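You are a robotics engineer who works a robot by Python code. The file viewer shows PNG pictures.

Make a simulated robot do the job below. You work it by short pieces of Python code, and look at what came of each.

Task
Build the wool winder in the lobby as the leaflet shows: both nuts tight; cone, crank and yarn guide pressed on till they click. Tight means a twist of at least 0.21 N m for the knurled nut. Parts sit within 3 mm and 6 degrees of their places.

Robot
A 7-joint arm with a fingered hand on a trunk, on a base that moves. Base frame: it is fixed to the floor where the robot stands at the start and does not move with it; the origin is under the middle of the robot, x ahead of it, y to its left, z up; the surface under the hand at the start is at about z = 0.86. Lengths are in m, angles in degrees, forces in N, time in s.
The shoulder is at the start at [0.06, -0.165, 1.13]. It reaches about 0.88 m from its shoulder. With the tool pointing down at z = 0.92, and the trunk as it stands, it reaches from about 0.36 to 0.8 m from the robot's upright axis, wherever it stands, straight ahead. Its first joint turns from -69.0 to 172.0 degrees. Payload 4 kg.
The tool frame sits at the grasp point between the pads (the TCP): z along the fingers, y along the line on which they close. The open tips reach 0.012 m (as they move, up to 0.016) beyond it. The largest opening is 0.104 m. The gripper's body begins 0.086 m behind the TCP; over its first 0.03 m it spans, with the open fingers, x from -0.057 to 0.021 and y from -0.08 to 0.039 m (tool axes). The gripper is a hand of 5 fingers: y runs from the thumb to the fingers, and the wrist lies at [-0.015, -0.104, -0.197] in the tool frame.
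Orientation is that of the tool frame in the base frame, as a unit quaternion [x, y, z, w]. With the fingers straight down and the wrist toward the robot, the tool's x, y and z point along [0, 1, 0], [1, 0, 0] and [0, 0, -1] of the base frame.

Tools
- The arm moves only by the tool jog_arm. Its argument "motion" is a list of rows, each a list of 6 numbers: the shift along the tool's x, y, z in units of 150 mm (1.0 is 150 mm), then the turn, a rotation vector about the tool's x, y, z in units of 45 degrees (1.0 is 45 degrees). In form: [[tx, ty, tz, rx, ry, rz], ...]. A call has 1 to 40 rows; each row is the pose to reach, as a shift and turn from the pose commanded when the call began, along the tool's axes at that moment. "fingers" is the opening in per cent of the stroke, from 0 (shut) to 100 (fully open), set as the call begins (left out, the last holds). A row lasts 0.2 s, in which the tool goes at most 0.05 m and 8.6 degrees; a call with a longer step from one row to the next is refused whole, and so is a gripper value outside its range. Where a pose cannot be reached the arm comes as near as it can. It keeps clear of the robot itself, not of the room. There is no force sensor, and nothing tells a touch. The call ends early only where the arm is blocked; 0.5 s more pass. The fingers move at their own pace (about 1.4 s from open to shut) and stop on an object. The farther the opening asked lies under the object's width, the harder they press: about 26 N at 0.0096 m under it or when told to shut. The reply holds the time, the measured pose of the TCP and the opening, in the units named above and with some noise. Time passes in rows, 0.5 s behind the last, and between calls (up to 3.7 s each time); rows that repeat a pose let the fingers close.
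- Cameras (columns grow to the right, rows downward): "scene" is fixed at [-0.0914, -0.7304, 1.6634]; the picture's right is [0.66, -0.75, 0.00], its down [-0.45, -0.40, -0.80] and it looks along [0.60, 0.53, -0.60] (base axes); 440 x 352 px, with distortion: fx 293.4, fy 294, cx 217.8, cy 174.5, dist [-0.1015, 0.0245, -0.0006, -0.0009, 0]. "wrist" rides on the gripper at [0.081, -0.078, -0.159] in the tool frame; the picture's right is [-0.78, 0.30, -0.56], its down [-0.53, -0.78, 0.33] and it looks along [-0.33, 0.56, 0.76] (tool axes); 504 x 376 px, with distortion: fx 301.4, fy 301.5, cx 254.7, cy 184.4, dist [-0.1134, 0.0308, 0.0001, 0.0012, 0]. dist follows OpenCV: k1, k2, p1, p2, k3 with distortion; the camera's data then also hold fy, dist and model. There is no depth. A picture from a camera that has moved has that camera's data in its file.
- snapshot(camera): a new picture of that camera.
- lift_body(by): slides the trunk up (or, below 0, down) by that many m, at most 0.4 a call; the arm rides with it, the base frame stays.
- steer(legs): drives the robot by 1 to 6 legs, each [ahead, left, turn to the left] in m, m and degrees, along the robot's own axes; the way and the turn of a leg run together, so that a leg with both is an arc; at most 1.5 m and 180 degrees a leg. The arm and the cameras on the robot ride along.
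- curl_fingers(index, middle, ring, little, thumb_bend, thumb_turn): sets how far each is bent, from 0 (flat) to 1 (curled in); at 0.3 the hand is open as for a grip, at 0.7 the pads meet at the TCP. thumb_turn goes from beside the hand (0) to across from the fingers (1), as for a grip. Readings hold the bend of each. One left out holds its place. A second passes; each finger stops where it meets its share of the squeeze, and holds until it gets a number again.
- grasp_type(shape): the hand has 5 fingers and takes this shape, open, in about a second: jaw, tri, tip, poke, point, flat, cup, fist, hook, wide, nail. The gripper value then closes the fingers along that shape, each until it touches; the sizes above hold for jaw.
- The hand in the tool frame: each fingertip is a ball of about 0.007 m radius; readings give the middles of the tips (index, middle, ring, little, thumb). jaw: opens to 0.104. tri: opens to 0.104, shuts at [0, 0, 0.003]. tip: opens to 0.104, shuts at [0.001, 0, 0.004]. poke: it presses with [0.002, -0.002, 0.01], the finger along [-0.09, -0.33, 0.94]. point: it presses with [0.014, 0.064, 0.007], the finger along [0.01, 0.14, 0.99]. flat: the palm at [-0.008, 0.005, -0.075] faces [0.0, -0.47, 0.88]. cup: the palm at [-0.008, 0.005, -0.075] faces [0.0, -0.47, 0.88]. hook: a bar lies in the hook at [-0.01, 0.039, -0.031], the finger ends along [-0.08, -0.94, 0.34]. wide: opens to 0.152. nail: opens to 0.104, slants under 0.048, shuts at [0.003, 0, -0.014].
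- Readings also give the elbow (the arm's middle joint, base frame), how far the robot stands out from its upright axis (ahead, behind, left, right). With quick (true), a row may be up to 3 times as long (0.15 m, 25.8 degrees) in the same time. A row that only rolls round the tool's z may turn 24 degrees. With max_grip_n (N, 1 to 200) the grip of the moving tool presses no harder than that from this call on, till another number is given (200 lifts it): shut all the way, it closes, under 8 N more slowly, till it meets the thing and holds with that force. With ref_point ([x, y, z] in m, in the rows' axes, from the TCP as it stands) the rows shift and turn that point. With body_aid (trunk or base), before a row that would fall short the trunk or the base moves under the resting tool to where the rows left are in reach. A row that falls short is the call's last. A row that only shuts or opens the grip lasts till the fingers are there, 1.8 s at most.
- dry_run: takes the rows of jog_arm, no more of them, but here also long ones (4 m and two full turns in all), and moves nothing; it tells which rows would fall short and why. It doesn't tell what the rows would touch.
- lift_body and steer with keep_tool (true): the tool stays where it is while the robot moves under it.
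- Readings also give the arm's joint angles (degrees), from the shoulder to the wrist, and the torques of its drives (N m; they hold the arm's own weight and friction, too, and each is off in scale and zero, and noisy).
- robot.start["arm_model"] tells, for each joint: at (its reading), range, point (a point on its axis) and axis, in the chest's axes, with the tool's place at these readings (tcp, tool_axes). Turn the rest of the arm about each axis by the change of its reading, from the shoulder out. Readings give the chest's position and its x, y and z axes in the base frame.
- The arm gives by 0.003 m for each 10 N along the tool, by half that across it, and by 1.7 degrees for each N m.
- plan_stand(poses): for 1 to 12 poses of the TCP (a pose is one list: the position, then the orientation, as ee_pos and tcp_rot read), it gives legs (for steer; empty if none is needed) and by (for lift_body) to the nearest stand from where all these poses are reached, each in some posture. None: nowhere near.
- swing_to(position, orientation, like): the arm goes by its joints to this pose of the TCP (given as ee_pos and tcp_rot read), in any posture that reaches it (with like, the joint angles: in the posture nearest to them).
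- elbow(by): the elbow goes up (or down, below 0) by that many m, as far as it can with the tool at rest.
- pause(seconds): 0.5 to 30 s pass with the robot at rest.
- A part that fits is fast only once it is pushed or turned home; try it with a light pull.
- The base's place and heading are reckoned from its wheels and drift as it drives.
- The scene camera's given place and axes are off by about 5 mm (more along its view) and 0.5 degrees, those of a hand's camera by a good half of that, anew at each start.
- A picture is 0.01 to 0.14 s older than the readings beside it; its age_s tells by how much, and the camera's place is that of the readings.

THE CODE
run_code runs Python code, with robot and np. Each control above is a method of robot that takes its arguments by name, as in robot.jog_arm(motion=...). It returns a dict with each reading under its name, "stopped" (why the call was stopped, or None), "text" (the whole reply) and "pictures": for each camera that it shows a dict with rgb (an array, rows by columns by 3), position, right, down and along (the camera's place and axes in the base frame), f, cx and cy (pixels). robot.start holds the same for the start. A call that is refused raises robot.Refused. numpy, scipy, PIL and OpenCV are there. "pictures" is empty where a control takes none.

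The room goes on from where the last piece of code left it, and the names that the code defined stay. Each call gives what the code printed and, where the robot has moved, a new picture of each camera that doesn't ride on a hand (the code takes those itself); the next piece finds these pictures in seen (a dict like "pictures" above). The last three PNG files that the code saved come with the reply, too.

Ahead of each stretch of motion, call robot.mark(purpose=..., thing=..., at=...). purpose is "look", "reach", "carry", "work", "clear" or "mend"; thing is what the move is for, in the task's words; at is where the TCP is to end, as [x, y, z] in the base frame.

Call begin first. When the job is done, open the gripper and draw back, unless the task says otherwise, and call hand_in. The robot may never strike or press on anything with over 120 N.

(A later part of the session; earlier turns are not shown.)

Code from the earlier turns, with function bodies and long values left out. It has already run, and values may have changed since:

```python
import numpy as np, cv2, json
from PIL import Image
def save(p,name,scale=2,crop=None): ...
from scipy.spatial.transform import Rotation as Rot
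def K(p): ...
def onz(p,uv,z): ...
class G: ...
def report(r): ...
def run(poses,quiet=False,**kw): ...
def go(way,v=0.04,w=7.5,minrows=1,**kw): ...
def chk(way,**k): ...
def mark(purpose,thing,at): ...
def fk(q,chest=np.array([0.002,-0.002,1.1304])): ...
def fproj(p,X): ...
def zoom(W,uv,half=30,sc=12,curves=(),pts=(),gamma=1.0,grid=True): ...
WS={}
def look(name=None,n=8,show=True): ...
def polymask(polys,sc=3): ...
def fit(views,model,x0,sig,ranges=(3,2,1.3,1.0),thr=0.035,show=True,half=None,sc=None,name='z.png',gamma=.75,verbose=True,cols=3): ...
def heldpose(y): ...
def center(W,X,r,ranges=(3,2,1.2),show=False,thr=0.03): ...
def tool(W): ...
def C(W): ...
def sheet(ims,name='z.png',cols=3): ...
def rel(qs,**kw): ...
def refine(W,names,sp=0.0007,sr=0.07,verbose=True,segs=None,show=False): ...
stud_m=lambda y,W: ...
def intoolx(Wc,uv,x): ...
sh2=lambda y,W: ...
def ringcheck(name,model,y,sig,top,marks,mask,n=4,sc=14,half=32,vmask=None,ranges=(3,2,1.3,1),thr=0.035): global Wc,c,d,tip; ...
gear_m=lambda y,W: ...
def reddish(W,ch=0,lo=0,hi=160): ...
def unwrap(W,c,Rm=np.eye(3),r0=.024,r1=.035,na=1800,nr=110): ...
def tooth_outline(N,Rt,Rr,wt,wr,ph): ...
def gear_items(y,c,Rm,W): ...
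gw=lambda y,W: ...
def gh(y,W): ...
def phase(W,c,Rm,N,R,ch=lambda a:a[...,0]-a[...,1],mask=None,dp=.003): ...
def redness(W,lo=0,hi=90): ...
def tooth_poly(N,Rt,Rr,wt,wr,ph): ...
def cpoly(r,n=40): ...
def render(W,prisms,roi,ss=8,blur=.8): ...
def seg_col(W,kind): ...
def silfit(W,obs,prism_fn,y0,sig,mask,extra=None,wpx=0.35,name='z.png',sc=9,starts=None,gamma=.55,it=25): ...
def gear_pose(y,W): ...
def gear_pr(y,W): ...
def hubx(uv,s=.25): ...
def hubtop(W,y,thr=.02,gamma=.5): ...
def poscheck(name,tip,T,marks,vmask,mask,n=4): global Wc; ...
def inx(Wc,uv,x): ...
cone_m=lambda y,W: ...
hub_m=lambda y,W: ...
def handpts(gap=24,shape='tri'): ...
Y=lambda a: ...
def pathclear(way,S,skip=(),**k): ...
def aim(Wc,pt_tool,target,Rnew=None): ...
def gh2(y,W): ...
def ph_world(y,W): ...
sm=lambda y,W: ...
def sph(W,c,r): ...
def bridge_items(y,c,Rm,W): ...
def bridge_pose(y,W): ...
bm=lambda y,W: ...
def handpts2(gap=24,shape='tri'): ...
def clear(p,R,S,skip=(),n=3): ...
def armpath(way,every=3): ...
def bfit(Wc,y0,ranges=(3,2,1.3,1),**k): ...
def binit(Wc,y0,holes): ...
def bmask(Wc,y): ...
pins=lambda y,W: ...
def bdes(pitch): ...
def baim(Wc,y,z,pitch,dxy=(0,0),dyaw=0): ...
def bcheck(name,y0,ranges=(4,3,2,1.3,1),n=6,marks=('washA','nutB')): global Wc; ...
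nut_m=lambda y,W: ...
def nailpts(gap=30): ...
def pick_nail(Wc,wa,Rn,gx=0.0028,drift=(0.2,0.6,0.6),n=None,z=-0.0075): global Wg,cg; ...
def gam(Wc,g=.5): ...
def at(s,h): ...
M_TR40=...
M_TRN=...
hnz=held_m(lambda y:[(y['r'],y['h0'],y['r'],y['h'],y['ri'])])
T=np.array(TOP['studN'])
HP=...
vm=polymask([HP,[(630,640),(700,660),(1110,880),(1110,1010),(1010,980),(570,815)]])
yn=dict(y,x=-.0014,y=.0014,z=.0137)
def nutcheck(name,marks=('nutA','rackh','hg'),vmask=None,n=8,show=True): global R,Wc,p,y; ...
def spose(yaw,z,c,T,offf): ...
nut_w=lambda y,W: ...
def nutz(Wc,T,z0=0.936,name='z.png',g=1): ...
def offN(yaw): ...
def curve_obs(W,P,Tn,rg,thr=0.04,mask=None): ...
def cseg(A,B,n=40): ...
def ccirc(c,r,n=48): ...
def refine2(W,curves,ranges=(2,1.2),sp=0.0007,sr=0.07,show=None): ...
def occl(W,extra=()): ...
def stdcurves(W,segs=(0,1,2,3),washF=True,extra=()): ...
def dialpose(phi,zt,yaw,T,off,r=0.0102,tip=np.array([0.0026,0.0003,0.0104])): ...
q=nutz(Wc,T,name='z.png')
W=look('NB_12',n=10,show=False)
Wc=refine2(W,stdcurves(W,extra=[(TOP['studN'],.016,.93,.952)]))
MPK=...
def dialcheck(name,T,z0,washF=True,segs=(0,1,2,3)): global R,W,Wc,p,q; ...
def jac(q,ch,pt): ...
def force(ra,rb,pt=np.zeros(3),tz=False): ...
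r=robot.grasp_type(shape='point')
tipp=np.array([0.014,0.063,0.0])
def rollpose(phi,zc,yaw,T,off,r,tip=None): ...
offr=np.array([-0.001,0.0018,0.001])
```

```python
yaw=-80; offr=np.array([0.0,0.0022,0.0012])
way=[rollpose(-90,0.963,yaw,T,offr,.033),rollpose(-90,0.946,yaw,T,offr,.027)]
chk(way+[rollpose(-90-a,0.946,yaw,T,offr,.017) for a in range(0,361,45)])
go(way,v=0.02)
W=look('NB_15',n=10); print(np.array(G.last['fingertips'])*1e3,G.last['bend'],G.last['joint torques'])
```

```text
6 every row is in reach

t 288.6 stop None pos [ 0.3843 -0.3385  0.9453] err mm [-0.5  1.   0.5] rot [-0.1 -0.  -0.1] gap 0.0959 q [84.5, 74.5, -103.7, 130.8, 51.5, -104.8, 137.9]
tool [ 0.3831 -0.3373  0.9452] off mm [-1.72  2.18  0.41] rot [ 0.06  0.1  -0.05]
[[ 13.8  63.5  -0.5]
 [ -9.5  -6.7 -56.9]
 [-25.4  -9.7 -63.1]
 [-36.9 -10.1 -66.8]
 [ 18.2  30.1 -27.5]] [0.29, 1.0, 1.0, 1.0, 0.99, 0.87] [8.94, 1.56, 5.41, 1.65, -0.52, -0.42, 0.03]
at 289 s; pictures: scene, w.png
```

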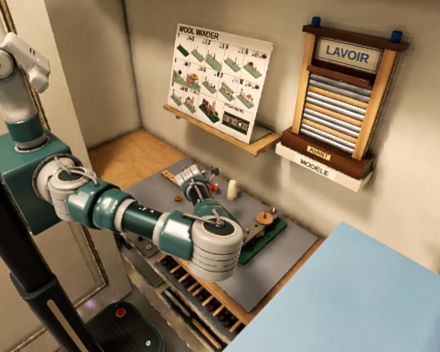

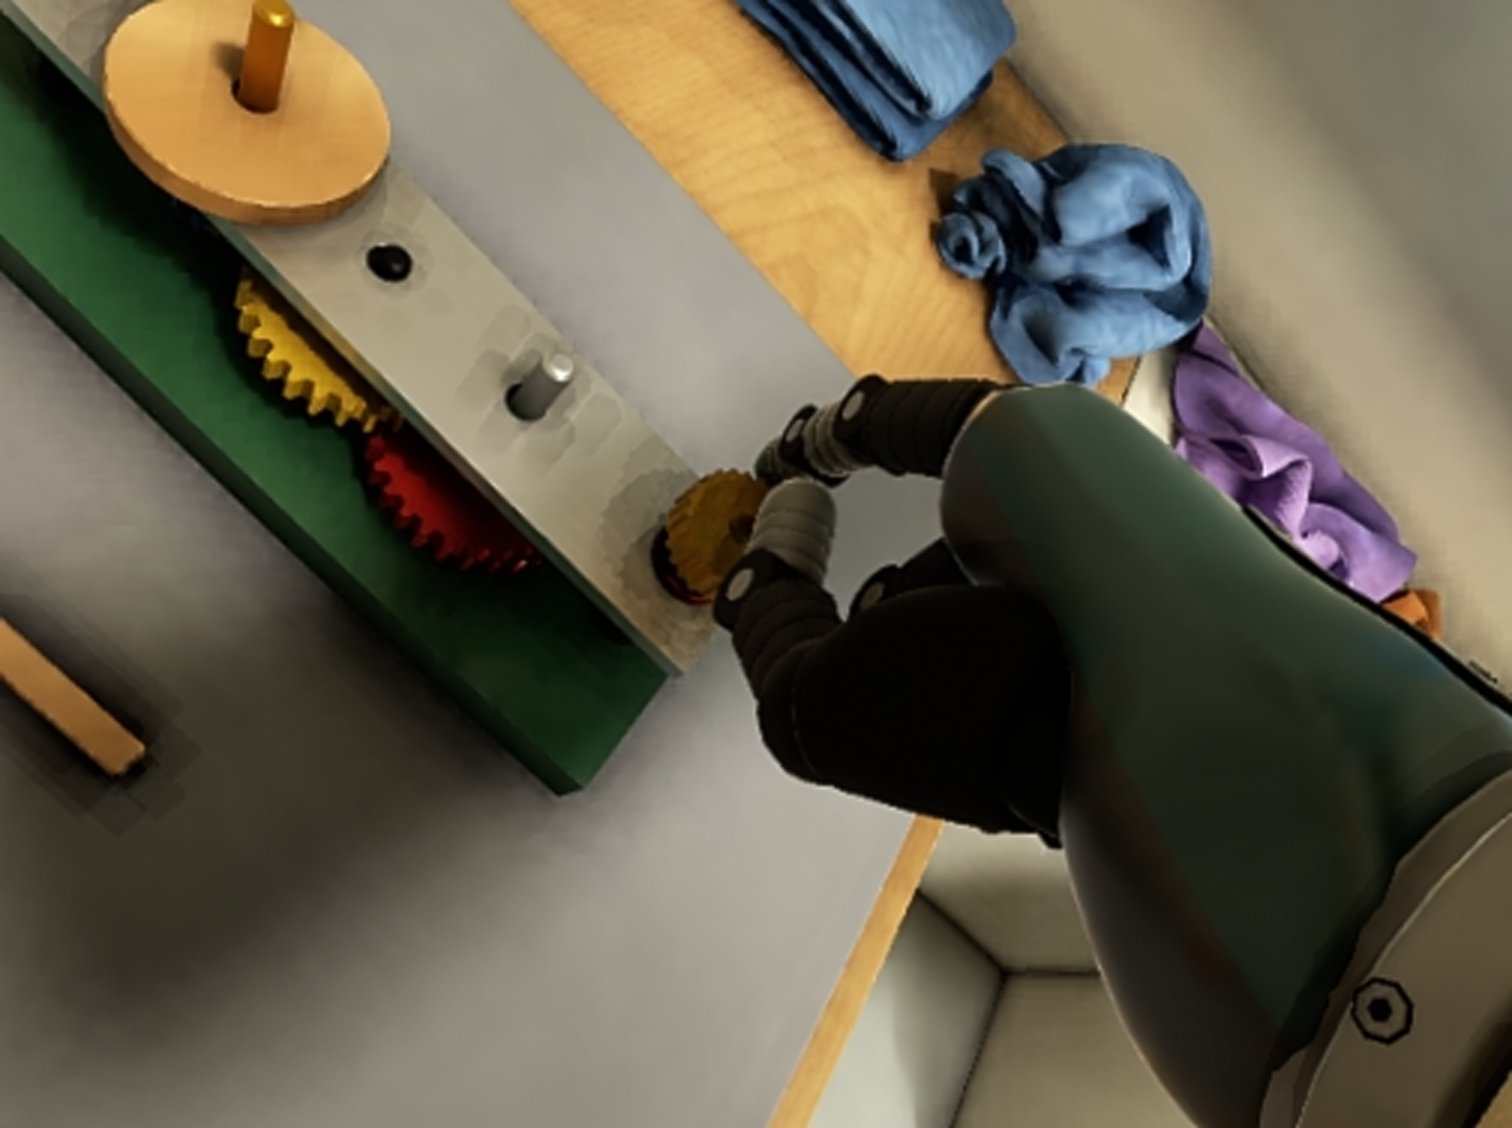

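```python
MPT=polymask([[(712,610),(755,500),(752,455),(800,403),(870,372),(1090,380),(1512,680),(1512,1128),(1170,1128),(1060,850),(800,785),(755,720)]]); MH=MPT; MPK_=MPK; MPK=MPT
tipp=np.array([0.0138,0.0635,-0.0005]); offr=np.array([-0.0006,0.002,0.0008])
mark('work','knurled nut',(0.37,-0.31,0.945))
ps=[rollpose(-92,0.9458,yaw,T,offr,.0215),rollpose(-100,0.9456,yaw,T,offr,.0175)]
ps+=[rollpose(-90-a,0.9455-0.001*a/440,yaw,T,offr,.0172) for a in np.linspace(30,440,19)]
run(ps)
W15=WS['NB_15']
sheet(dialcheck('NB_16',T,0.934),'a.png'); print('force',force(W['r'],W15['r'],tipp))
save(W,'w.png',3)
```

```text
t 293.1 stop None pos [ 0.3675 -0.314   0.9445] err mm [-1.   0.7  1.3] rot [-0.2  0.1 -0.4] gap 0.0959 q [81.3, 72.0, -102.1, 134.1, 51.9, -107.9, 143.5]
tool [ 0.3674 -0.3122  0.9447] off mm [-1.13  2.6   1.54] rot [-0.15  0.09 -0.35]
[11.3 58.9  1.3] [0.31, 1.0, 1.0, 1.0, 0.99, 0.87] [9.2, 0.86, 5.68, 1.51, -0.62, -0.05, 0.02]
refine d [ 0.77 -0.17  0.24  0.01 -0.01 -0.01] sd [0.28 0.25 0.21] {'p0': (30, -0.02, 0.21), 'p3': (16, -0.14, 0.2), 's1': (17, -0.1, 0.23), 's2': (6, 0.5, 0.14), 's3': (14, -0.05, 0.14), 'disc': (21, 0.08, 0.12)}
off [-0.3448  2.4643  1.7479]
tip centre - stud [-20.2947   1.4414  -2.359 ]
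x=409.37(0.07) y=-369.92(0.28) z=935.73(0.30) n [112] rms 0.38
force (array([-1.21, -0.69,  0.59]), array([ 0.1 , -0.18,  0.04, -0.18,  0.03,  0.02,  0.03]))
at 293 s; pictures: scene, a.png, w.png
```

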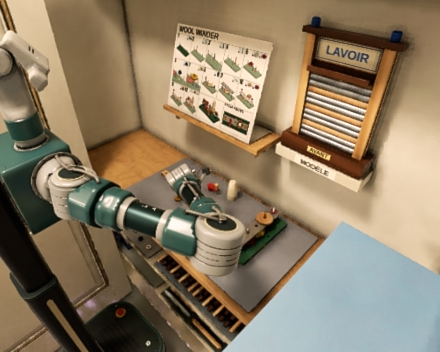

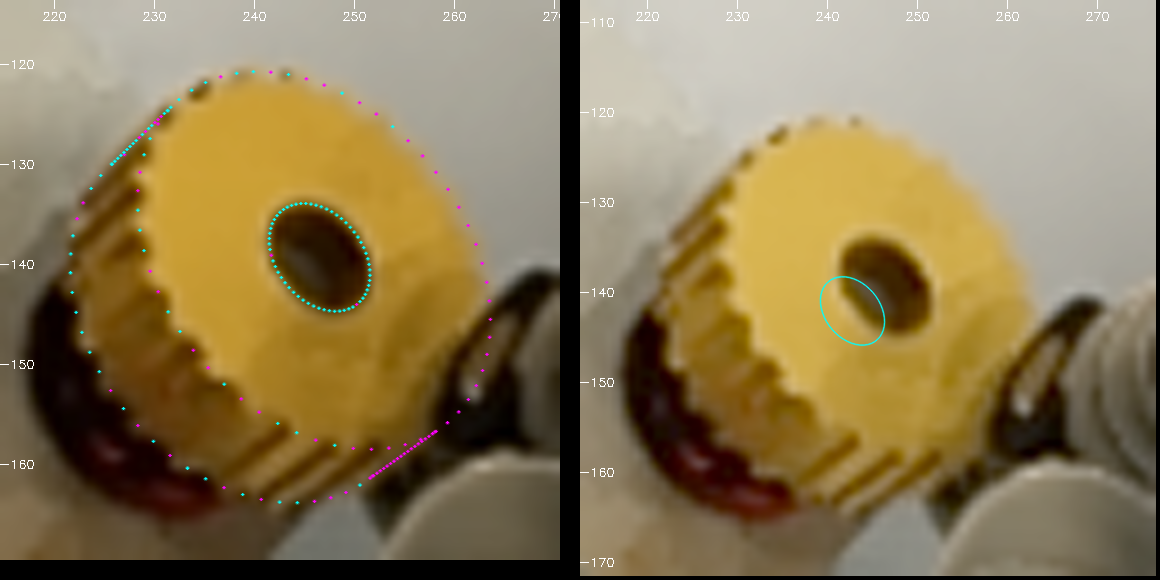

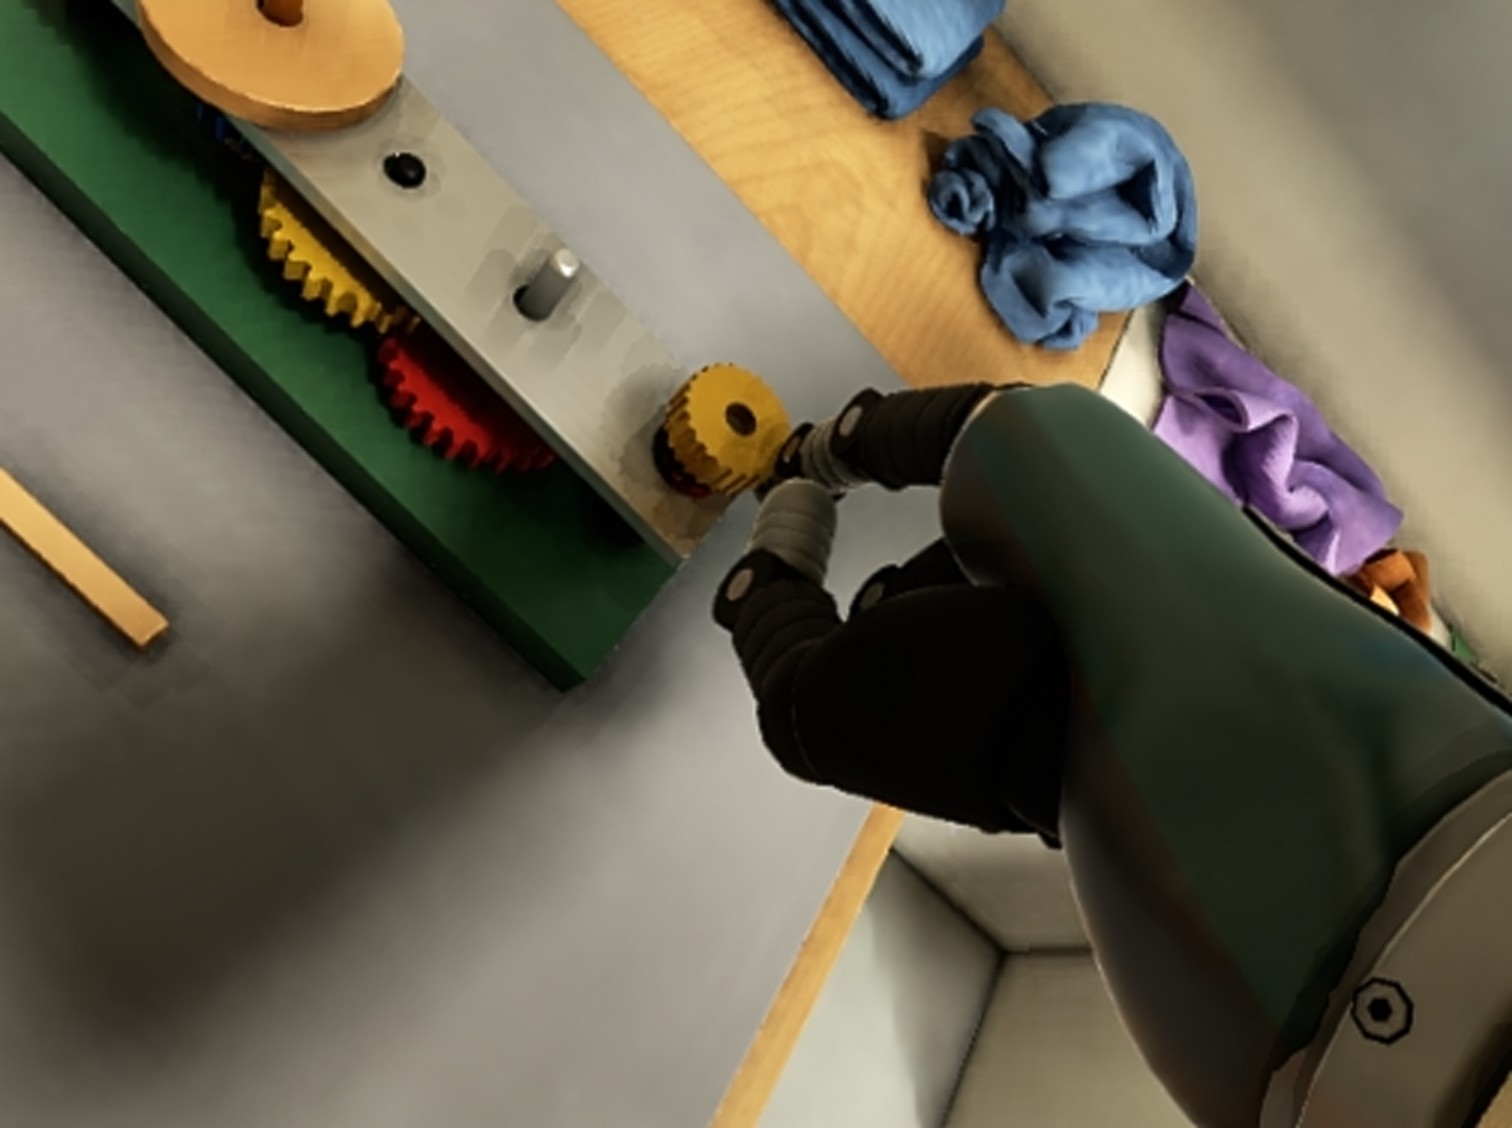

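```python
def knurl(Wc,T,zb,a0=0,a1=360,r=.0145,hs=(.007,.0095,.012)):
    a=np.radians(np.arange(a0,a1,0.5)); g=Wc['rgb'].astype(np.float32).mean(2); out=[]
    for h in hs:
        uv=fproj(Wc,np.c_[T[0]+r*np.cos(a),T[1]+r*np.sin(a),0*a+zb+h]).astype(np.float32)
        out.append(cv2.remap(g,uv[None,:,0],uv[None,:,1],cv2.INTER_CUBIC)[0])
    return np.degrees(a),np.mean(out,0)
def rimprof(Wc,c,zt,r=.0143):
    a=np.radians(np.arange(0,360,1.)); g=Wc['rgb'].astype(np.float32)
    uv=fproj(Wc,np.c_[c[0]+r*np.cos(a),c[1]+r*np.sin(a),0*a+zt]).astype(np.float32)
    return cv2.remap(g,uv[None,:,0],uv[None,:,1],cv2.INTER_CUBIC)[0].mean(1)
def unwrap(Wc,c,zb,sc=4):
    a=np.radians(np.arange(0,360,1./sc)); rows=[]
    for r,z in [(r,zb+.015) for r in np.linspace(.0115,.0148,34)]+[(.0148,zb+h) for h in np.linspace(.015,.005,60)]:
        uv=fproj(Wc,np.c_[c[0]+r*np.cos(a),c[1]+r*np.sin(a),0*a+z]).astype(np.float32)
        rows.append(cv2.remap(Wc['rgb'],uv[None,:,0],uv[None,:,1],cv2.INTER_CUBIC)[0])
    im=np.array(rows).copy()
    for d in range(0,360,30): cv2.line(im,(d*sc,0),(d*sc,8),(0,255,255),1); cv2.putText(im,str(d),(d*sc+2,12),0,.4,(0,255,255),1)
    return im
U=[unwrap(Wc,(q['x'],q['y']),q['z'])]; Wprev=Wc
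run([rollpose(-90-445,0.9445,yaw,T,offr,.0172)])
dialcheck('NB_17',T,0.9357); U.append(unwrap(Wc,(q['x'],q['y']),q['z'])); print('force',force(W['r'],W15['r'],tipp))
sheet(U,'a.png',1)
```

```text
t 293.8 stop None pos [ 0.3663 -0.3134  0.9444] err mm [-2.  -0.1  1.2] rot [-0.2  0.1 -0.5] gap 0.0959 q [81.2, 71.7, -102.0, 134.3, 52.2, -108.2, 144.0]
tool [ 0.3661 -0.3123  0.9446] off mm [-2.22  0.99  1.4 ] rot [-0.02  0.06 -0.45]
[12.7 58.4  0.1] [0.32, 1.0, 1.0, 1.0, 0.99, 0.87] [9.91, 0.53, 6.29, 1.47, -0.94, -0.02, 0.01]
refine d [0.47 1.07 0.17 0.04 0.   0.06] sd [0.29 0.25 0.21] {'p0': (30, -0.08, 0.12), 'p3': (14, -0.0, 0.2), 's1': (17, -0.13, 0.18), 's3': (13, -0.03, 0.13), 'disc': (21, -0.02, 0.12)}
off [-1.652   2.0843  1.5212]
tip centre - stud [-20.5302   3.2652  -1.5344]
x=409.39(0.06) y=-369.87(0.28) z=935.67(0.30) n [110] rms 0.4
force (array([-2.21, -1.04, -0.61]), array([ 0.12, -0.22,  0.06, -0.22,  0.04,  0.01,  0.02]))
at 294 s; pictures: scene, a.png
```

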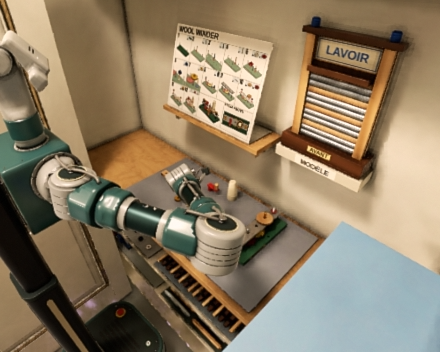

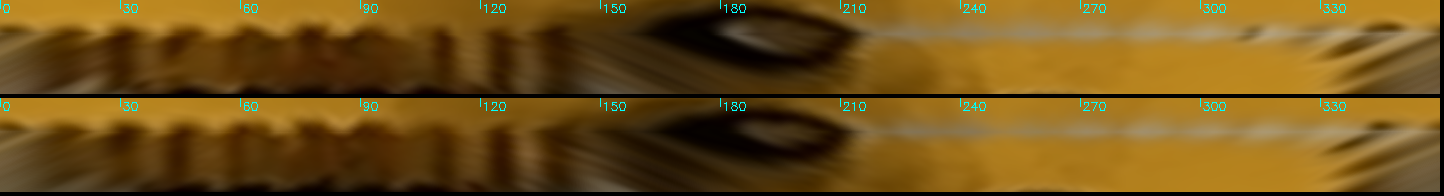

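```python
def unwrap_tool(Wk,y,sc=4):
    q=C(Wk); p_,R_=tool(q); c_,d_=heldpose(y); a=np.radians(np.arange(-150,210,1./sc)); rows=[]
    for r,h in [(r,.015) for r in np.linspace(.0115,.0148,34)]+[(.0148,h) for h in np.linspace(.015,.005,60)]:
        P=p_+(c_+np.c_[r*np.cos(a),r*np.sin(a),0*a-h])@R_.T; uv=fproj(q,P).astype(np.float32)
        rows.append(cv2.remap(q['rgb'],uv[None,:,0],uv[None,:,1],cv2.INTER_CUBIC)[0])
    im=np.array(rows).astype(float); im=np.clip(im/np.percentile(im,90)*200,0,255).astype(np.uint8).copy()
    for d in range(0,360,30): cv2.line(im,(d*sc,0),(d*sc,8),(0,255,255),1); cv2.putText(im,str(d-150),(d*sc+2,12),0,.4,(0,255,255),1)
    return im
U=[]
for k,z_,x_ in (('NB_4',.0137,-.0014),('NB_6',.0133,-.0014),('NB_7',.012,-.0016),('NB_8',.0116,-.002),('NB_9',.0116,-.0024),('NB_10',.0148,-.0024)):
    y=fit([dict(C(WS[k]),mask=M_TRN)],hnz,dict(yn,z=z_,x=x_,a=0,b=0),dict(x=.001,y=.001,z=.0004),name=None)
    U.append(unwrap_tool(WS[k],y))
sheet(U,'a.png',1)
for k in ('NB_7','NB_8','NB_9','NB_10','NB_11'): print(k,WS[k]['r']['joint torques'])
```

```text
x=-1.39(0.19) y=1.31(0.20) z=13.77(0.36) n [69] rms 0.31
x=-1.28(0.19) y=1.06(0.20) z=13.26(0.36) n [67] rms 0.31
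x=-1.03(0.20) y=1.25(0.21) z=12.04(0.37) n [52] rms 0.34
x=-2.05(0.19) y=0.43(0.19) z=11.59(0.36) n [72] rms 0.34
x=-2.36(0.20) y=1.29(0.21) z=11.54(0.36) n [63] rms 0.32
x=-2.37(0.19) y=1.72(0.19) z=14.76(0.36) n [70] rms 0.28
NB_7 [7.1, 2.06, 6.09, -0.52, 0.13, 0.29, -0.08]
NB_8 [4.13, 3.61, 6.75, 0.33, -0.55, 0.49, -0.01]
NB_9 [8.7, 0.87, 5.57, 1.7, -0.03, -0.48, -0.08]
NB_10 [10.5, 1.82, 6.74, 2.01, -0.26, -0.66, -0.04]
NB_11 [9.55, 0.93, 6.03, 1.01, -0.5, -0.33, -0.02]
at 294 s; pictures: a.png
```

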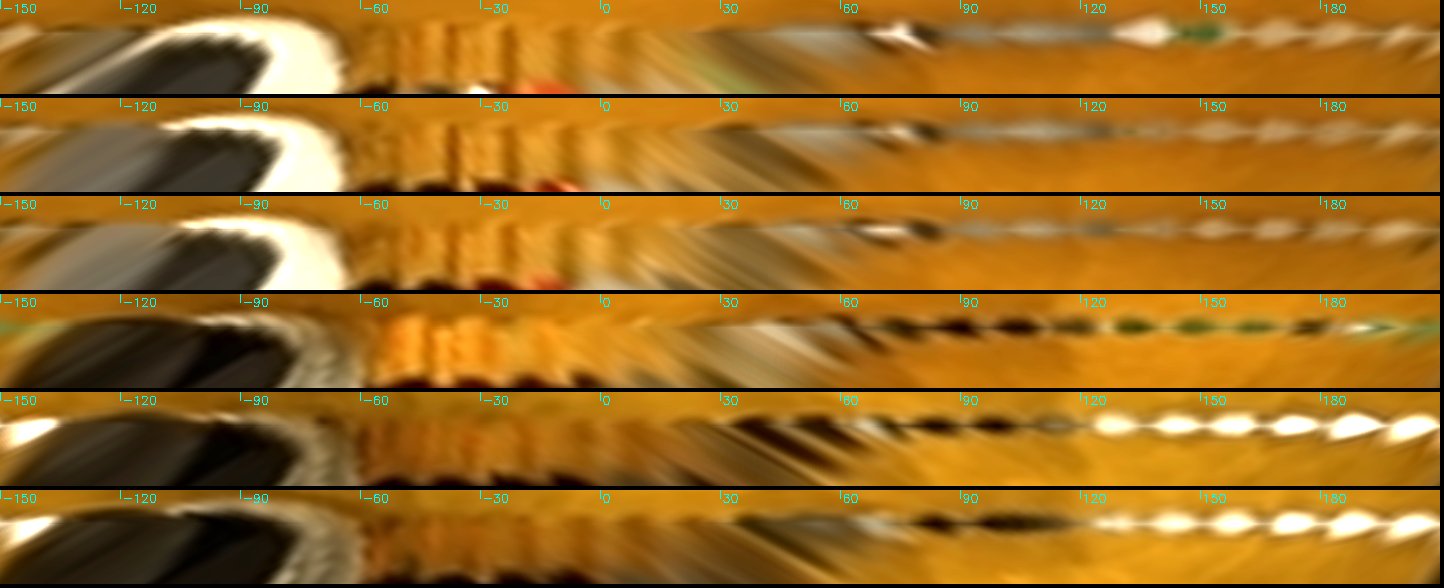

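```python
def phase(Wk,uvh,zt=0.951,show=True,sc=4):
    """unwrap the top rim about the hole's centre"""
    q=C(Wk); u,y=center(dict(q,mask=None),onz(q,uvh,zt),.0042); c=onz(q,u,zt)
    im=unwrap(q,c,zt-.015).astype(float); im=np.clip(im/np.percentile(im,90)*200,0,255).astype(np.uint8)
    return im[:70]
U=[]
for k,uv in (('NB_7',(253,239.7)),('NB_8',(254.2,241.3)),('NB_9',(255,240.4)),('NB_10',(252.6,240.8)),('NB_12',(232.4,252.7)),('NB_14',(226.6,257.6)),('NB_16',(246.6,139.3)),('NB_17',None)):
    if uv is None: uv=fproj(Wc,[q['x'],q['y'],q['z']+.015])[0]
    im=phase(WS[k],uv).copy(); cv2.putText(im,k,(1380,60),0,.5,(0,255,255),1)
    for d in range(0,360,15): cv2.line(im,(d*4,12),(d*4,18),(255,255,255),1)
    U.append(im)
sheet(U,'a.png',1)
for a,b in (('NB_9','NB_11'),('NB_10','NB_11')): print(force(WS[a]['r'],WS[b]['r'],tz=True))
```

```text
(array([ 2.11, -1.09,  0.04,  0.03]), array([-0.23, -0.1 ,  0.07,  0.09, -0.02, -0.02,  0.  ]))
(array([ 2.54, -1.46, -4.36,  0.05]), array([ 0.15,  0.79,  0.04,  0.15,  0.02,  0.08, -0.  ]))
at 294 s; pictures: a.png
```

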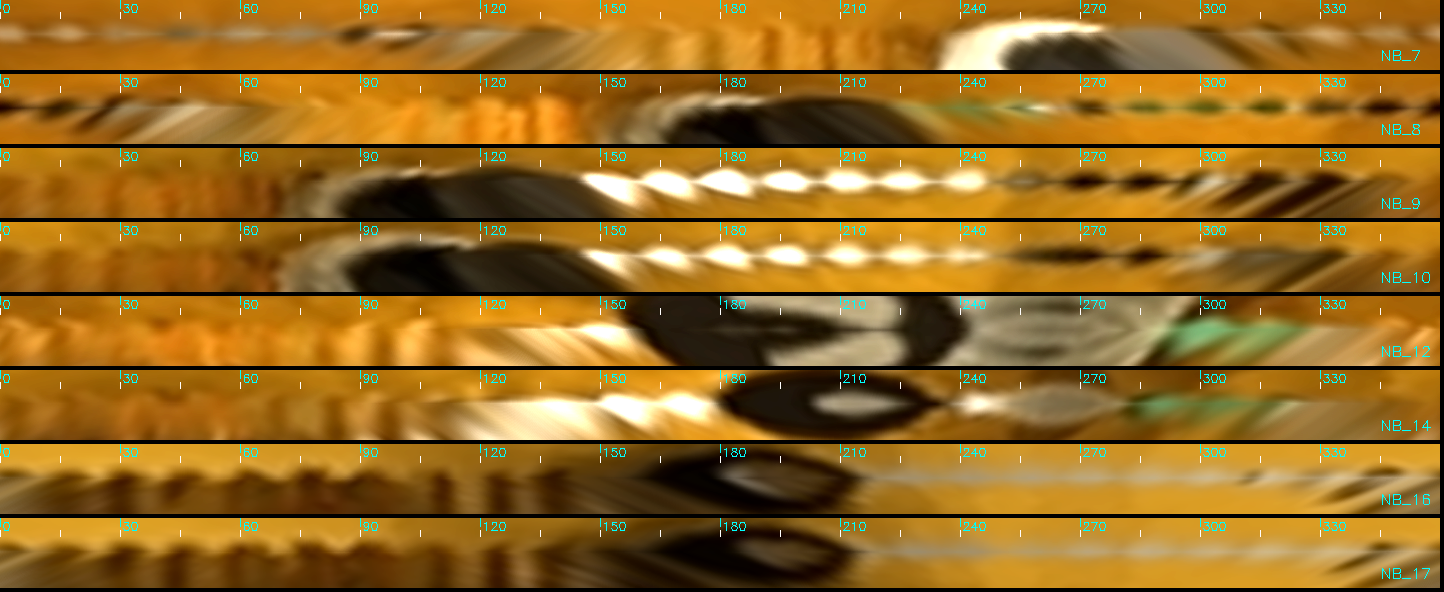

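```python
mark('reach','knurled nut',(0.4095,-0.370,0.950))
go([rollpose(185,0.952,yaw,T,offr,.025),(np.array([0.385,-0.335,0.971]),G.R)],v=0.02)
r=robot.grasp_type(shape='tri'); G.last=r
def offN(yaw): return np.array([np.interp(yaw,[-80,-22,0,80],[-0.2,-0.9,-0.6,1.7]),np.interp(yaw,[-80,-22,0,80],[2.2,1.6,1.5,0.5])])*1e-3
cn=np.array([0,0.0008,0.0139])
way=[spose(-30,0.972,cn,T,offN),spose(45,0.971,cn,T,offN),spose(82.5,0.964,cn,T,offN)]
go(way,v=0.04,w=8.2,fingers=37)
go([spose(82.5,0.9357+0.0139-0.0008,cn,T,offN)],v=0.008)
MH=polymask([HP])
W=look('NB_18',n=10,show=True); print(np.array(G.last['fingertips'])[[0,1,4]]*1e3,G.last['joint torques'])
W['mask']=vm; Wc=refine(W,['nutA','rackh','hg']); Wc['mask']=M_TR40; p,R=tool(Wc); print((p-G.p)*1e3)
q=nutz(Wc,T); print('in tool',R.T@(np.array([q['x'],q['y'],q['z']])-p)*1e3)
```

```text
t 295.0 stop None pos [ 0.3856 -0.3339  0.9724] err mm [0.6 1.1 1.4] rot [ 0.   0.1 -0. ] gap 0.0001 q [84.5, 74.6, -98.7, 131.9, 54.5, -108.4, 136.4]
t 300.6 stop None pos [ 0.408  -0.3698  0.965 ] err mm [0.3 1.4 1. ] rot [ 0.1 -0.1  0. ] gap 0.0395 q [84.3, 87.5, -96.3, 96.8, 126.0, -70.2, -83.7]
t 301.4 stop None pos [ 0.4071 -0.3698  0.9501] err mm [-0.6  1.4  1.3] rot [ 0.1  0.  -0.1] gap 0.0395 q [82.1, 86.7, -97.3, 96.0, 126.3, -67.6, -85.5]
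tool [ 0.4074 -0.3705  0.9503] off mm [-0.29  0.74  1.5 ] rot [-0.1  -0.05 -0.12]
[[  8.6  27.4   4.2]
 [ -8.7  27.2   4.1]
 [ -0.5 -27.4   3.3]] [8.76, 2.54, 7.15, 0.72, 0.61, 0.0, 0.07]
refine d [ 1.29  0.4  -0.83  0.07 -0.02 -0.09] sd [0.2  0.2  0.35] {'nutA': [0.0, 0.1], 'rackh': [0.2, -0.0], 'hg': [-0.3, -0.0]} [(6, 0.0), (13, 0.1), (28, 0.06)]
[1.1626 1.1772 0.7855]
x=409.50(0.21) y=-370.09(0.18) z=935.87(0.38) n [85] rms 0.4
in tool [-0.6395  0.0008 13.7192]
at 301 s; pictures: scene, w.png, z.png
```

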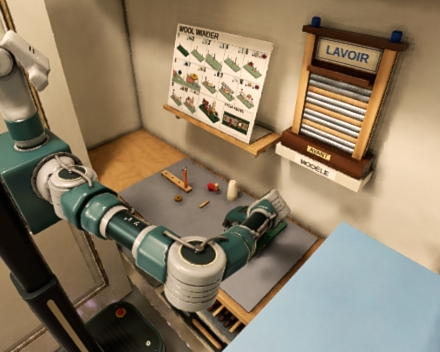

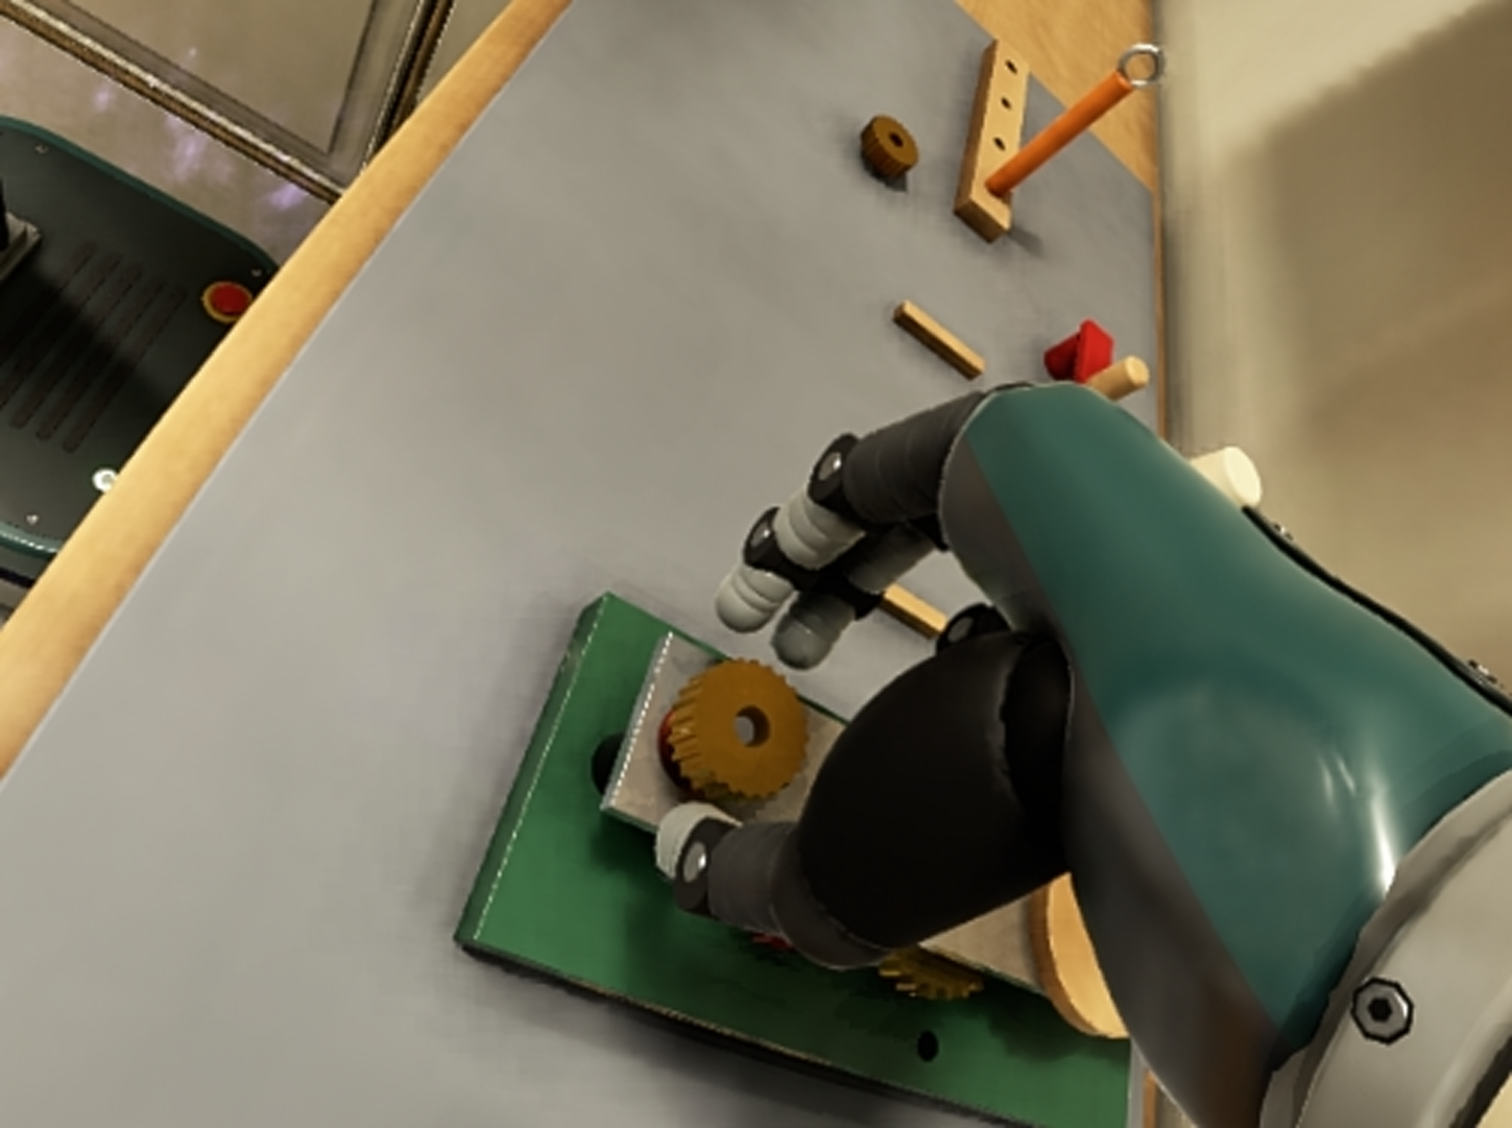

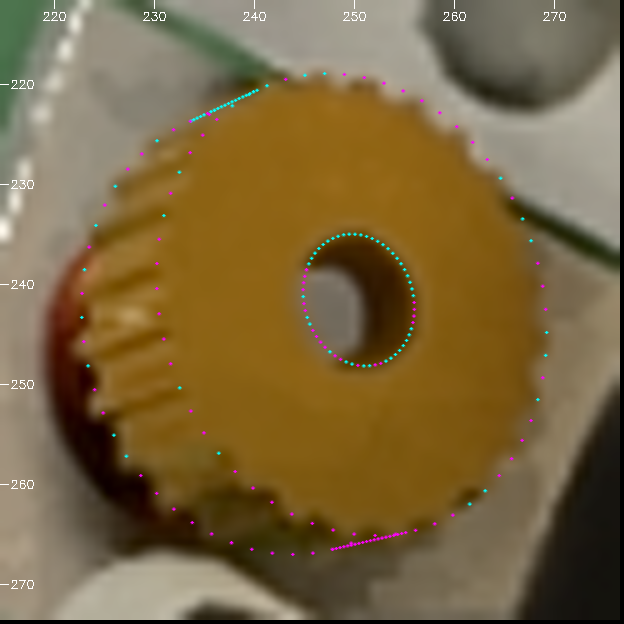

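```python
NZ=[('start',0.93671),('s1+finger',q['z'])]
def yaw_now(): 
    v=(G.rfix@G.R)[:,1]; return np.degrees(np.arctan2(v[1],v[0]))
def stroke(T,offf,y0,y1,z0,z1,grip=12,nclose=3,step=8.4,fingers=19):
    n=int(np.ceil(abs(y1-y0)/step+0.9)); k=np.ones(n); k[0]=.55; k[-1]=.55; t=np.cumsum(k)/k.sum()
    ps=[spose(y0,z0,cn,T,offf)]*nclose+[spose(y0+(y1-y0)*s,z0+(z1-z0)*s,cn,T,offf) for s in t]
    return run(ps,fingers=fingers,max_grip_n=grip,quiet=True)
def back(T,offf,y1,z,nopen=2,step=14,fingers=37):
    y0=yaw_now(); mid=spose((y0+y1)/2,z,cn,T,offf)[0]; Rs=G.R
    n=int(np.ceil(abs(y1-y0)/step+0.5)); k=np.ones(n); k[0]=.6; k[-1]=.6; t=np.cumsum(k)/k.sum()
    roll=lambda a:Rs@Rot.from_euler('z',-a,degrees=True).as_matrix()
    ps=[(G.p.copy(),Rs)]*(nopen-1)+[(mid,Rs)]+[(mid,roll((y1-y0)*s)) for s in t]+[spose(y1,z,cn,T,offf)]
    return run(ps,fingers=fingers,quiet=True)
def offN(yaw): return np.array([np.interp(yaw,[-80,-22,0,80],[-0.2,-0.9,-0.6,1.3]),np.interp(yaw,[-80,-22,0,80],[2.2,1.6,1.5,1.1])])*1e-3
print(yaw_now())
mark('work','knurled nut',(0.4095,-0.370,0.948))
z=G.p[2]
r=stroke(T,offN,82.5,-86,z,z-0.0007); report(r); print(r['joint torques'],np.array(r['fingertips'])[[0,1,4]]*1e3)
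W=look('NB_19',n=6,show=False); Image.fromarray(zoom(C(W),(250,240),40,10,gamma=.6)).save('a.png')
```

```text
82.50000000000001
t 307.3 stop None pos [ 0.4093 -0.3718  0.9502] err mm [-0.3 -0.5  2.1] rot [-0.3 -0.2  0.2] gap 0.0213 q [85.4, 74.5, -102.6, 122.8, 53.5, -103.5, 135.6]
[9.31, 0.62, 5.95, 1.18, -0.35, -0.29, 0.0] [[  9.1  15.8   4.1]
 [ -9.4  17.4   3.1]
 [ -0.7 -19.7   3.9]]
tool [ 0.4097 -0.3678  0.9493] off mm [0.04 3.55 1.18] rot [-0.03 -0.14  0.28]
at 307 s; pictures: scene, a.png
```

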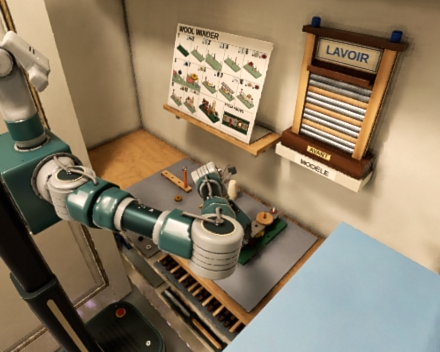

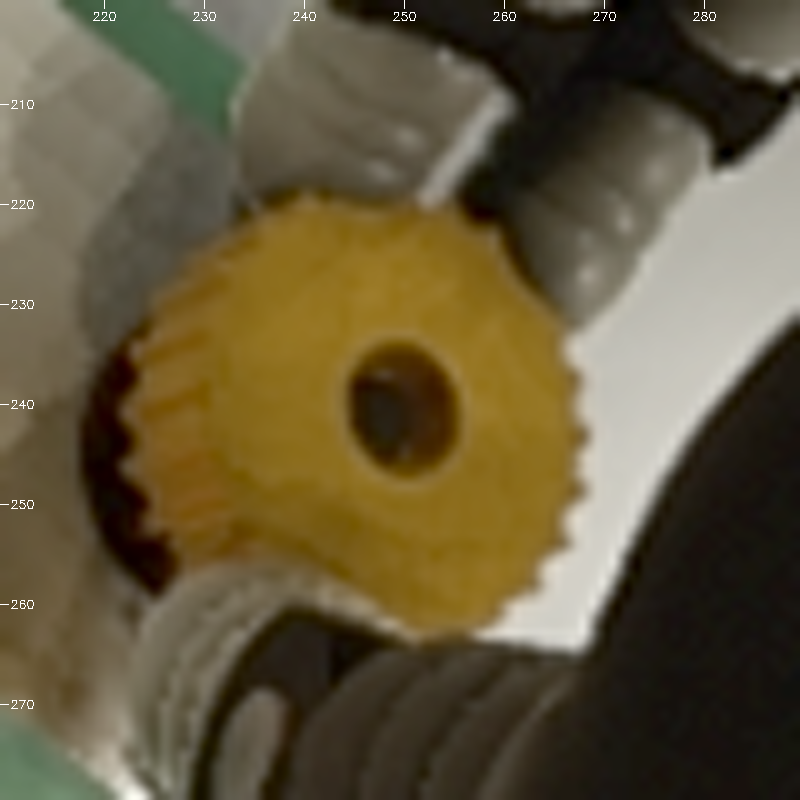

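```python
def nutmeas(name,T,z0,marks=('nutA','rackh','hg')):
    global W,Wc,p,R,q
    W=look(name,n=8,show=False); W['mask']=vm; Wc=refine(W,list(marks),verbose=False); Wc['mask']=M_TR40; p,R=tool(Wc)
    q=nutz(Wc,T,z0,name=None); print('off',((p-G.p)*1e3).round(1),'in tool',(R.T@(np.array([q['x'],q['y'],q['z']])-p)*1e3).round(1),G.last['joint torques'])
    return G.ims[0]
r=back(T,offN,82.5,G.p[2]); report(r)
im=nutmeas('NB_20',T,0.935); NZ.append(('s2',q['z'])); print(NZ)
U=[phase(WS[k],uv,zt) for k,uv,zt in (('NB_18',(250.4,241.5),.951),('NB_19',(250,240.5),.9505),('NB_20',fproj(Wc,[q['x'],q['y'],q['z']+.015])[0],.9505))]
sheet([im],'z.png'); sheet(U,'a.png',1)
```

```text
t 311.7 stop None pos [ 0.4073 -0.3699  0.9482] err mm [-0.8  1.9  0.1] rot [ 0.1 -0.1  0.2] gap 0.0383 q [82.1, 86.7, -97.0, 95.8, 126.4, -68.1, -85.8]
tool [ 0.4064 -0.371   0.9484] off mm [-1.65  0.78  0.31] rot [ 0.07 -0.05  0.11]
x=409.43(0.20) y=-370.03(0.18) z=935.10(0.39) n [90] rms 0.42
off [0.5 0.8 1. ] in tool [-0.7  1.  14. ] [8.17, 1.55, 6.76, 0.51, 0.59, 0.16, 0.07]
[('start', 0.93671), ('s1+finger', np.float64(0.9358664852129167)), ('s2', np.float64(0.9350951262455336))]
at 312 s; pictures: scene, z.png, a.png
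```

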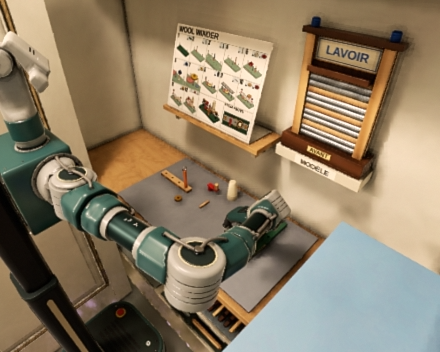

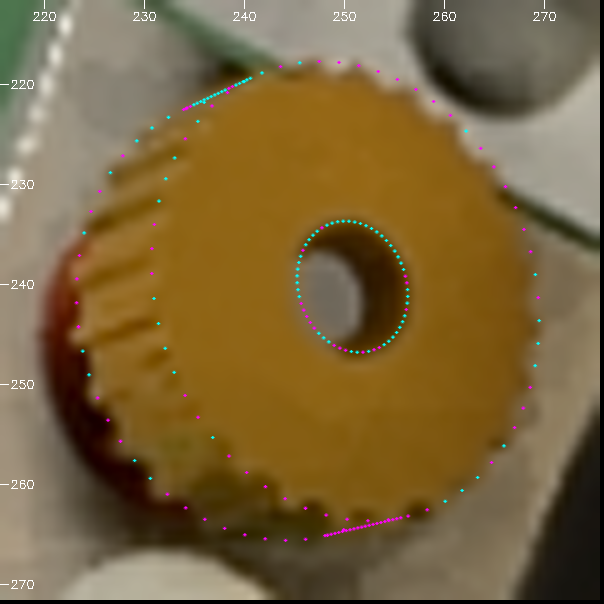

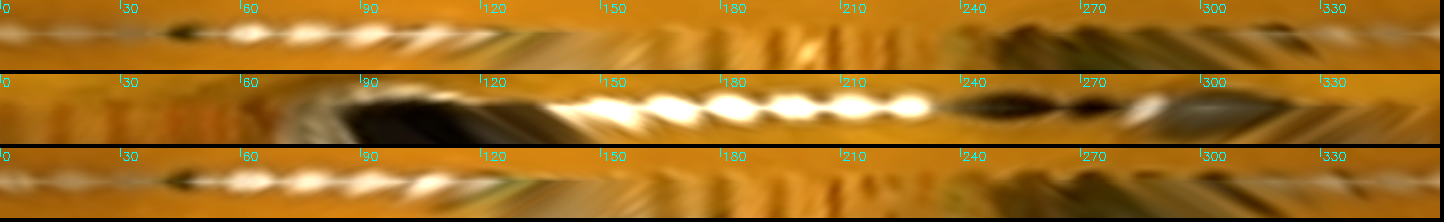

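```python
ims=[]
for i in range(3):
    z=G.p[2]
    r=stroke(T,offN,82.5,-86,z,z-0.0007); print(r['t'],r['stopped'],r['joint torques'],(np.array(r['fingertips'])[[0,1,4]]*1e3).round(1).tolist())
    r=back(T,offN,82.5,G.p[2])
    ims.append(nutmeas(f'NB_s{i+3}',T,q['z']-0.0007)); NZ.append((f's{i+3}',q['z']))
print(NZ); sheet(ims,'a.png')
```

```text
317.8 None [10.82, -0.12, 6.71, 1.44, -0.47, 0.04, 0.05] [[8.5, 17.3, 4.0], [-9.4, 16.8, 3.9], [0.2, -19.7, 2.6]]
tool [ 0.4088 -0.3707  0.9489] off mm [0.7  1.08 1.45] rot [ 0.01 -0.13 -0.09]
x=408.93(0.20) y=-369.27(0.17) z=935.94(0.37) n [105] rms 0.37
off [1.2 1.7 0.6] in tool [ 0.5  0.7 12. ] [8.3, 1.55, 6.84, 0.4, 0.59, 0.13, 0.07]
328.3 None [9.49, 0.98, 5.96, 0.46, -0.81, -0.39, 0.13] [[8.7, 16.7, 4.2], [-8.9, 17.7, 3.3], [0.0, -19.7, 3.1]]
tool [ 0.4086 -0.3702  0.9486] off mm [0.49 1.62 1.94] rot [ 0.05 -0.22 -0.14]
x=408.95(0.20) y=-369.33(0.17) z=935.35(0.37) n [94] rms 0.36
off [1.  2.1 1. ] in tool [ 0.2  0.3 12.4] [8.1, 2.29, 6.84, 0.41, 0.61, 0.07, 0.09]
338.7 None [9.29, 1.86, 6.2, 0.89, -0.51, -0.51, 0.06] [[9.3, 16.5, 3.5], [-8.3, 17.0, 2.7], [0.1, -18.7, 2.9]]
tool [ 0.4076 -0.371   0.9471] off mm [-0.47  0.78  1.11] rot [-0.03 -0.2   0.29]
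x=409.55(0.20) y=-369.99(0.17) z=933.80(0.37) n [97] rms 0.39
off [0.9 0.8 1.5] in tool [-0.4  1.  13.7] [7.99, 2.8, 6.89, 0.13, 0.74, -0.02, 0.09]
[('start', 0.93671), ('s1+finger', np.float64(0.9358664852129167)), ('s2', np.float64(0.9350951262455336)), ('s3', np.float64(0.9359386540806687)), ('s4', np.float64(0.9353476516332437)), ('s5', np.float64(0.9338020698576577))]
at 343 s; pictures: scene, a.png
```

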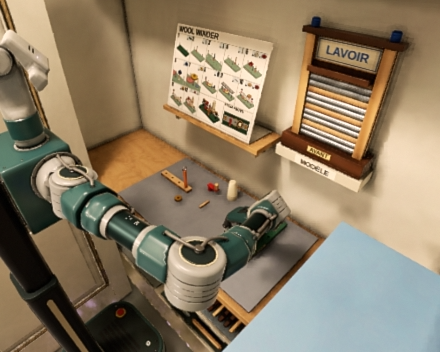

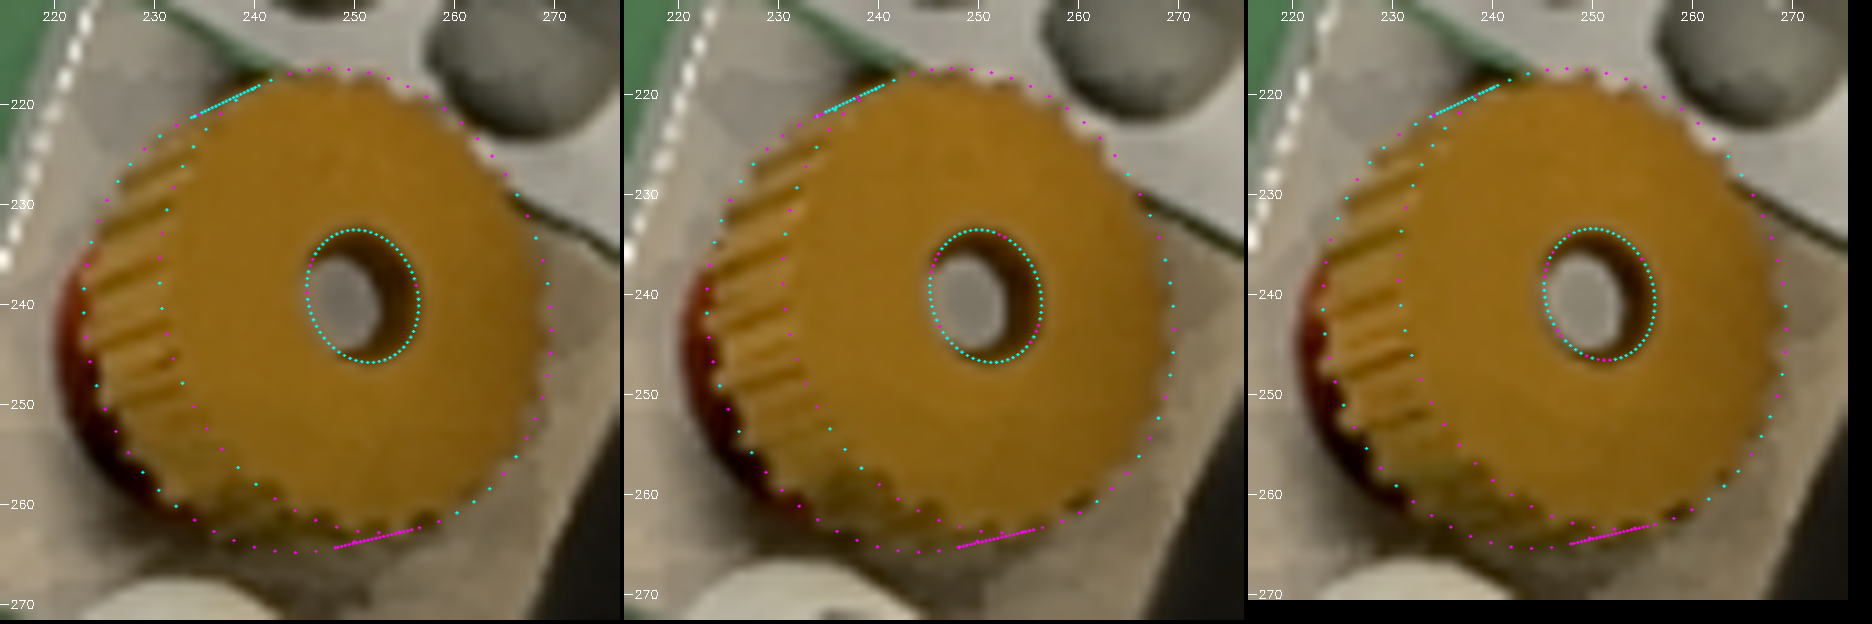

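```python
ims=[]
for i in range(2):
    z=G.p[2]
    r=stroke(T,offN,82.5,-86,z,z-0.0006); print(r['t'],r['stopped'],r['joint torques'],(np.array(r['fingertips'])[[0,1,4]]*1e3).round(1).tolist())
    Wk=look(f'NB_e{i+6}',n=4,show=False); ims.append(zoom(C(Wk),(250,240),30,10,gamma=.6))
    if abs(r['fingertips'][4][0])>0.0016 or r['joint torques'][6]>0.2: print('seat?'); break
    r=back(T,offN,82.5,G.p[2])
    ims.append(nutmeas(f'NB_s{i+6}',T,q['z']-0.0006)); NZ.append((f's{i+6}',q['z']))
sheet(ims,'a.png',2)
```

```text
349.0 None [10.8, 0.55, 7.1, 0.52, -1.0, -0.16, 0.16] [[7.8, 16.7, 3.8], [-9.1, 16.6, 3.4], [-0.6, -19.3, 2.9]]
tool [ 0.4094 -0.3683  0.9487] off mm [-0.23  2.96  3.34] rot [-0.35 -0.45 -0.02]
tool [ 0.4083 -0.3715  0.946 ] off mm [0.17 0.25 0.6 ] rot [-0.03 -0.13 -0.16]
x=408.95(0.20) y=-369.26(0.17) z=933.92(0.38) n [84] rms 0.41
off [0.9 1.3 0.8] in tool [ 0.3  1.2 12.3] [8.85, 3.46, 6.91, 0.5, 0.63, 0.08, 0.08]
359.6 None [10.23, 3.18, 6.51, 0.52, -0.67, -0.15, 0.08] [[9.5, 17.8, 4.6], [-9.2, 17.0, 4.3], [-0.1, -19.4, 2.9]]
tool [ 0.4094 -0.3692  0.9471] off mm [-0.21  2.1   2.35] rot [-0.28 -0.22  0.17]
tool [ 0.4092 -0.3698  0.9472] off mm [1.08 2.03 2.44] rot [-0.14  0.15  0.19]
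x=409.27(0.22) y=-369.69(0.18) z=931.68(0.42) n [44] rms 0.45
off [1.1 2.4 1.4] in tool [-0.1 -0.3 14.5] [8.48, 6.41, 6.76, 0.72, 0.65, 0.01, 0.08]
at 364 s; pictures: scene, a.png
```

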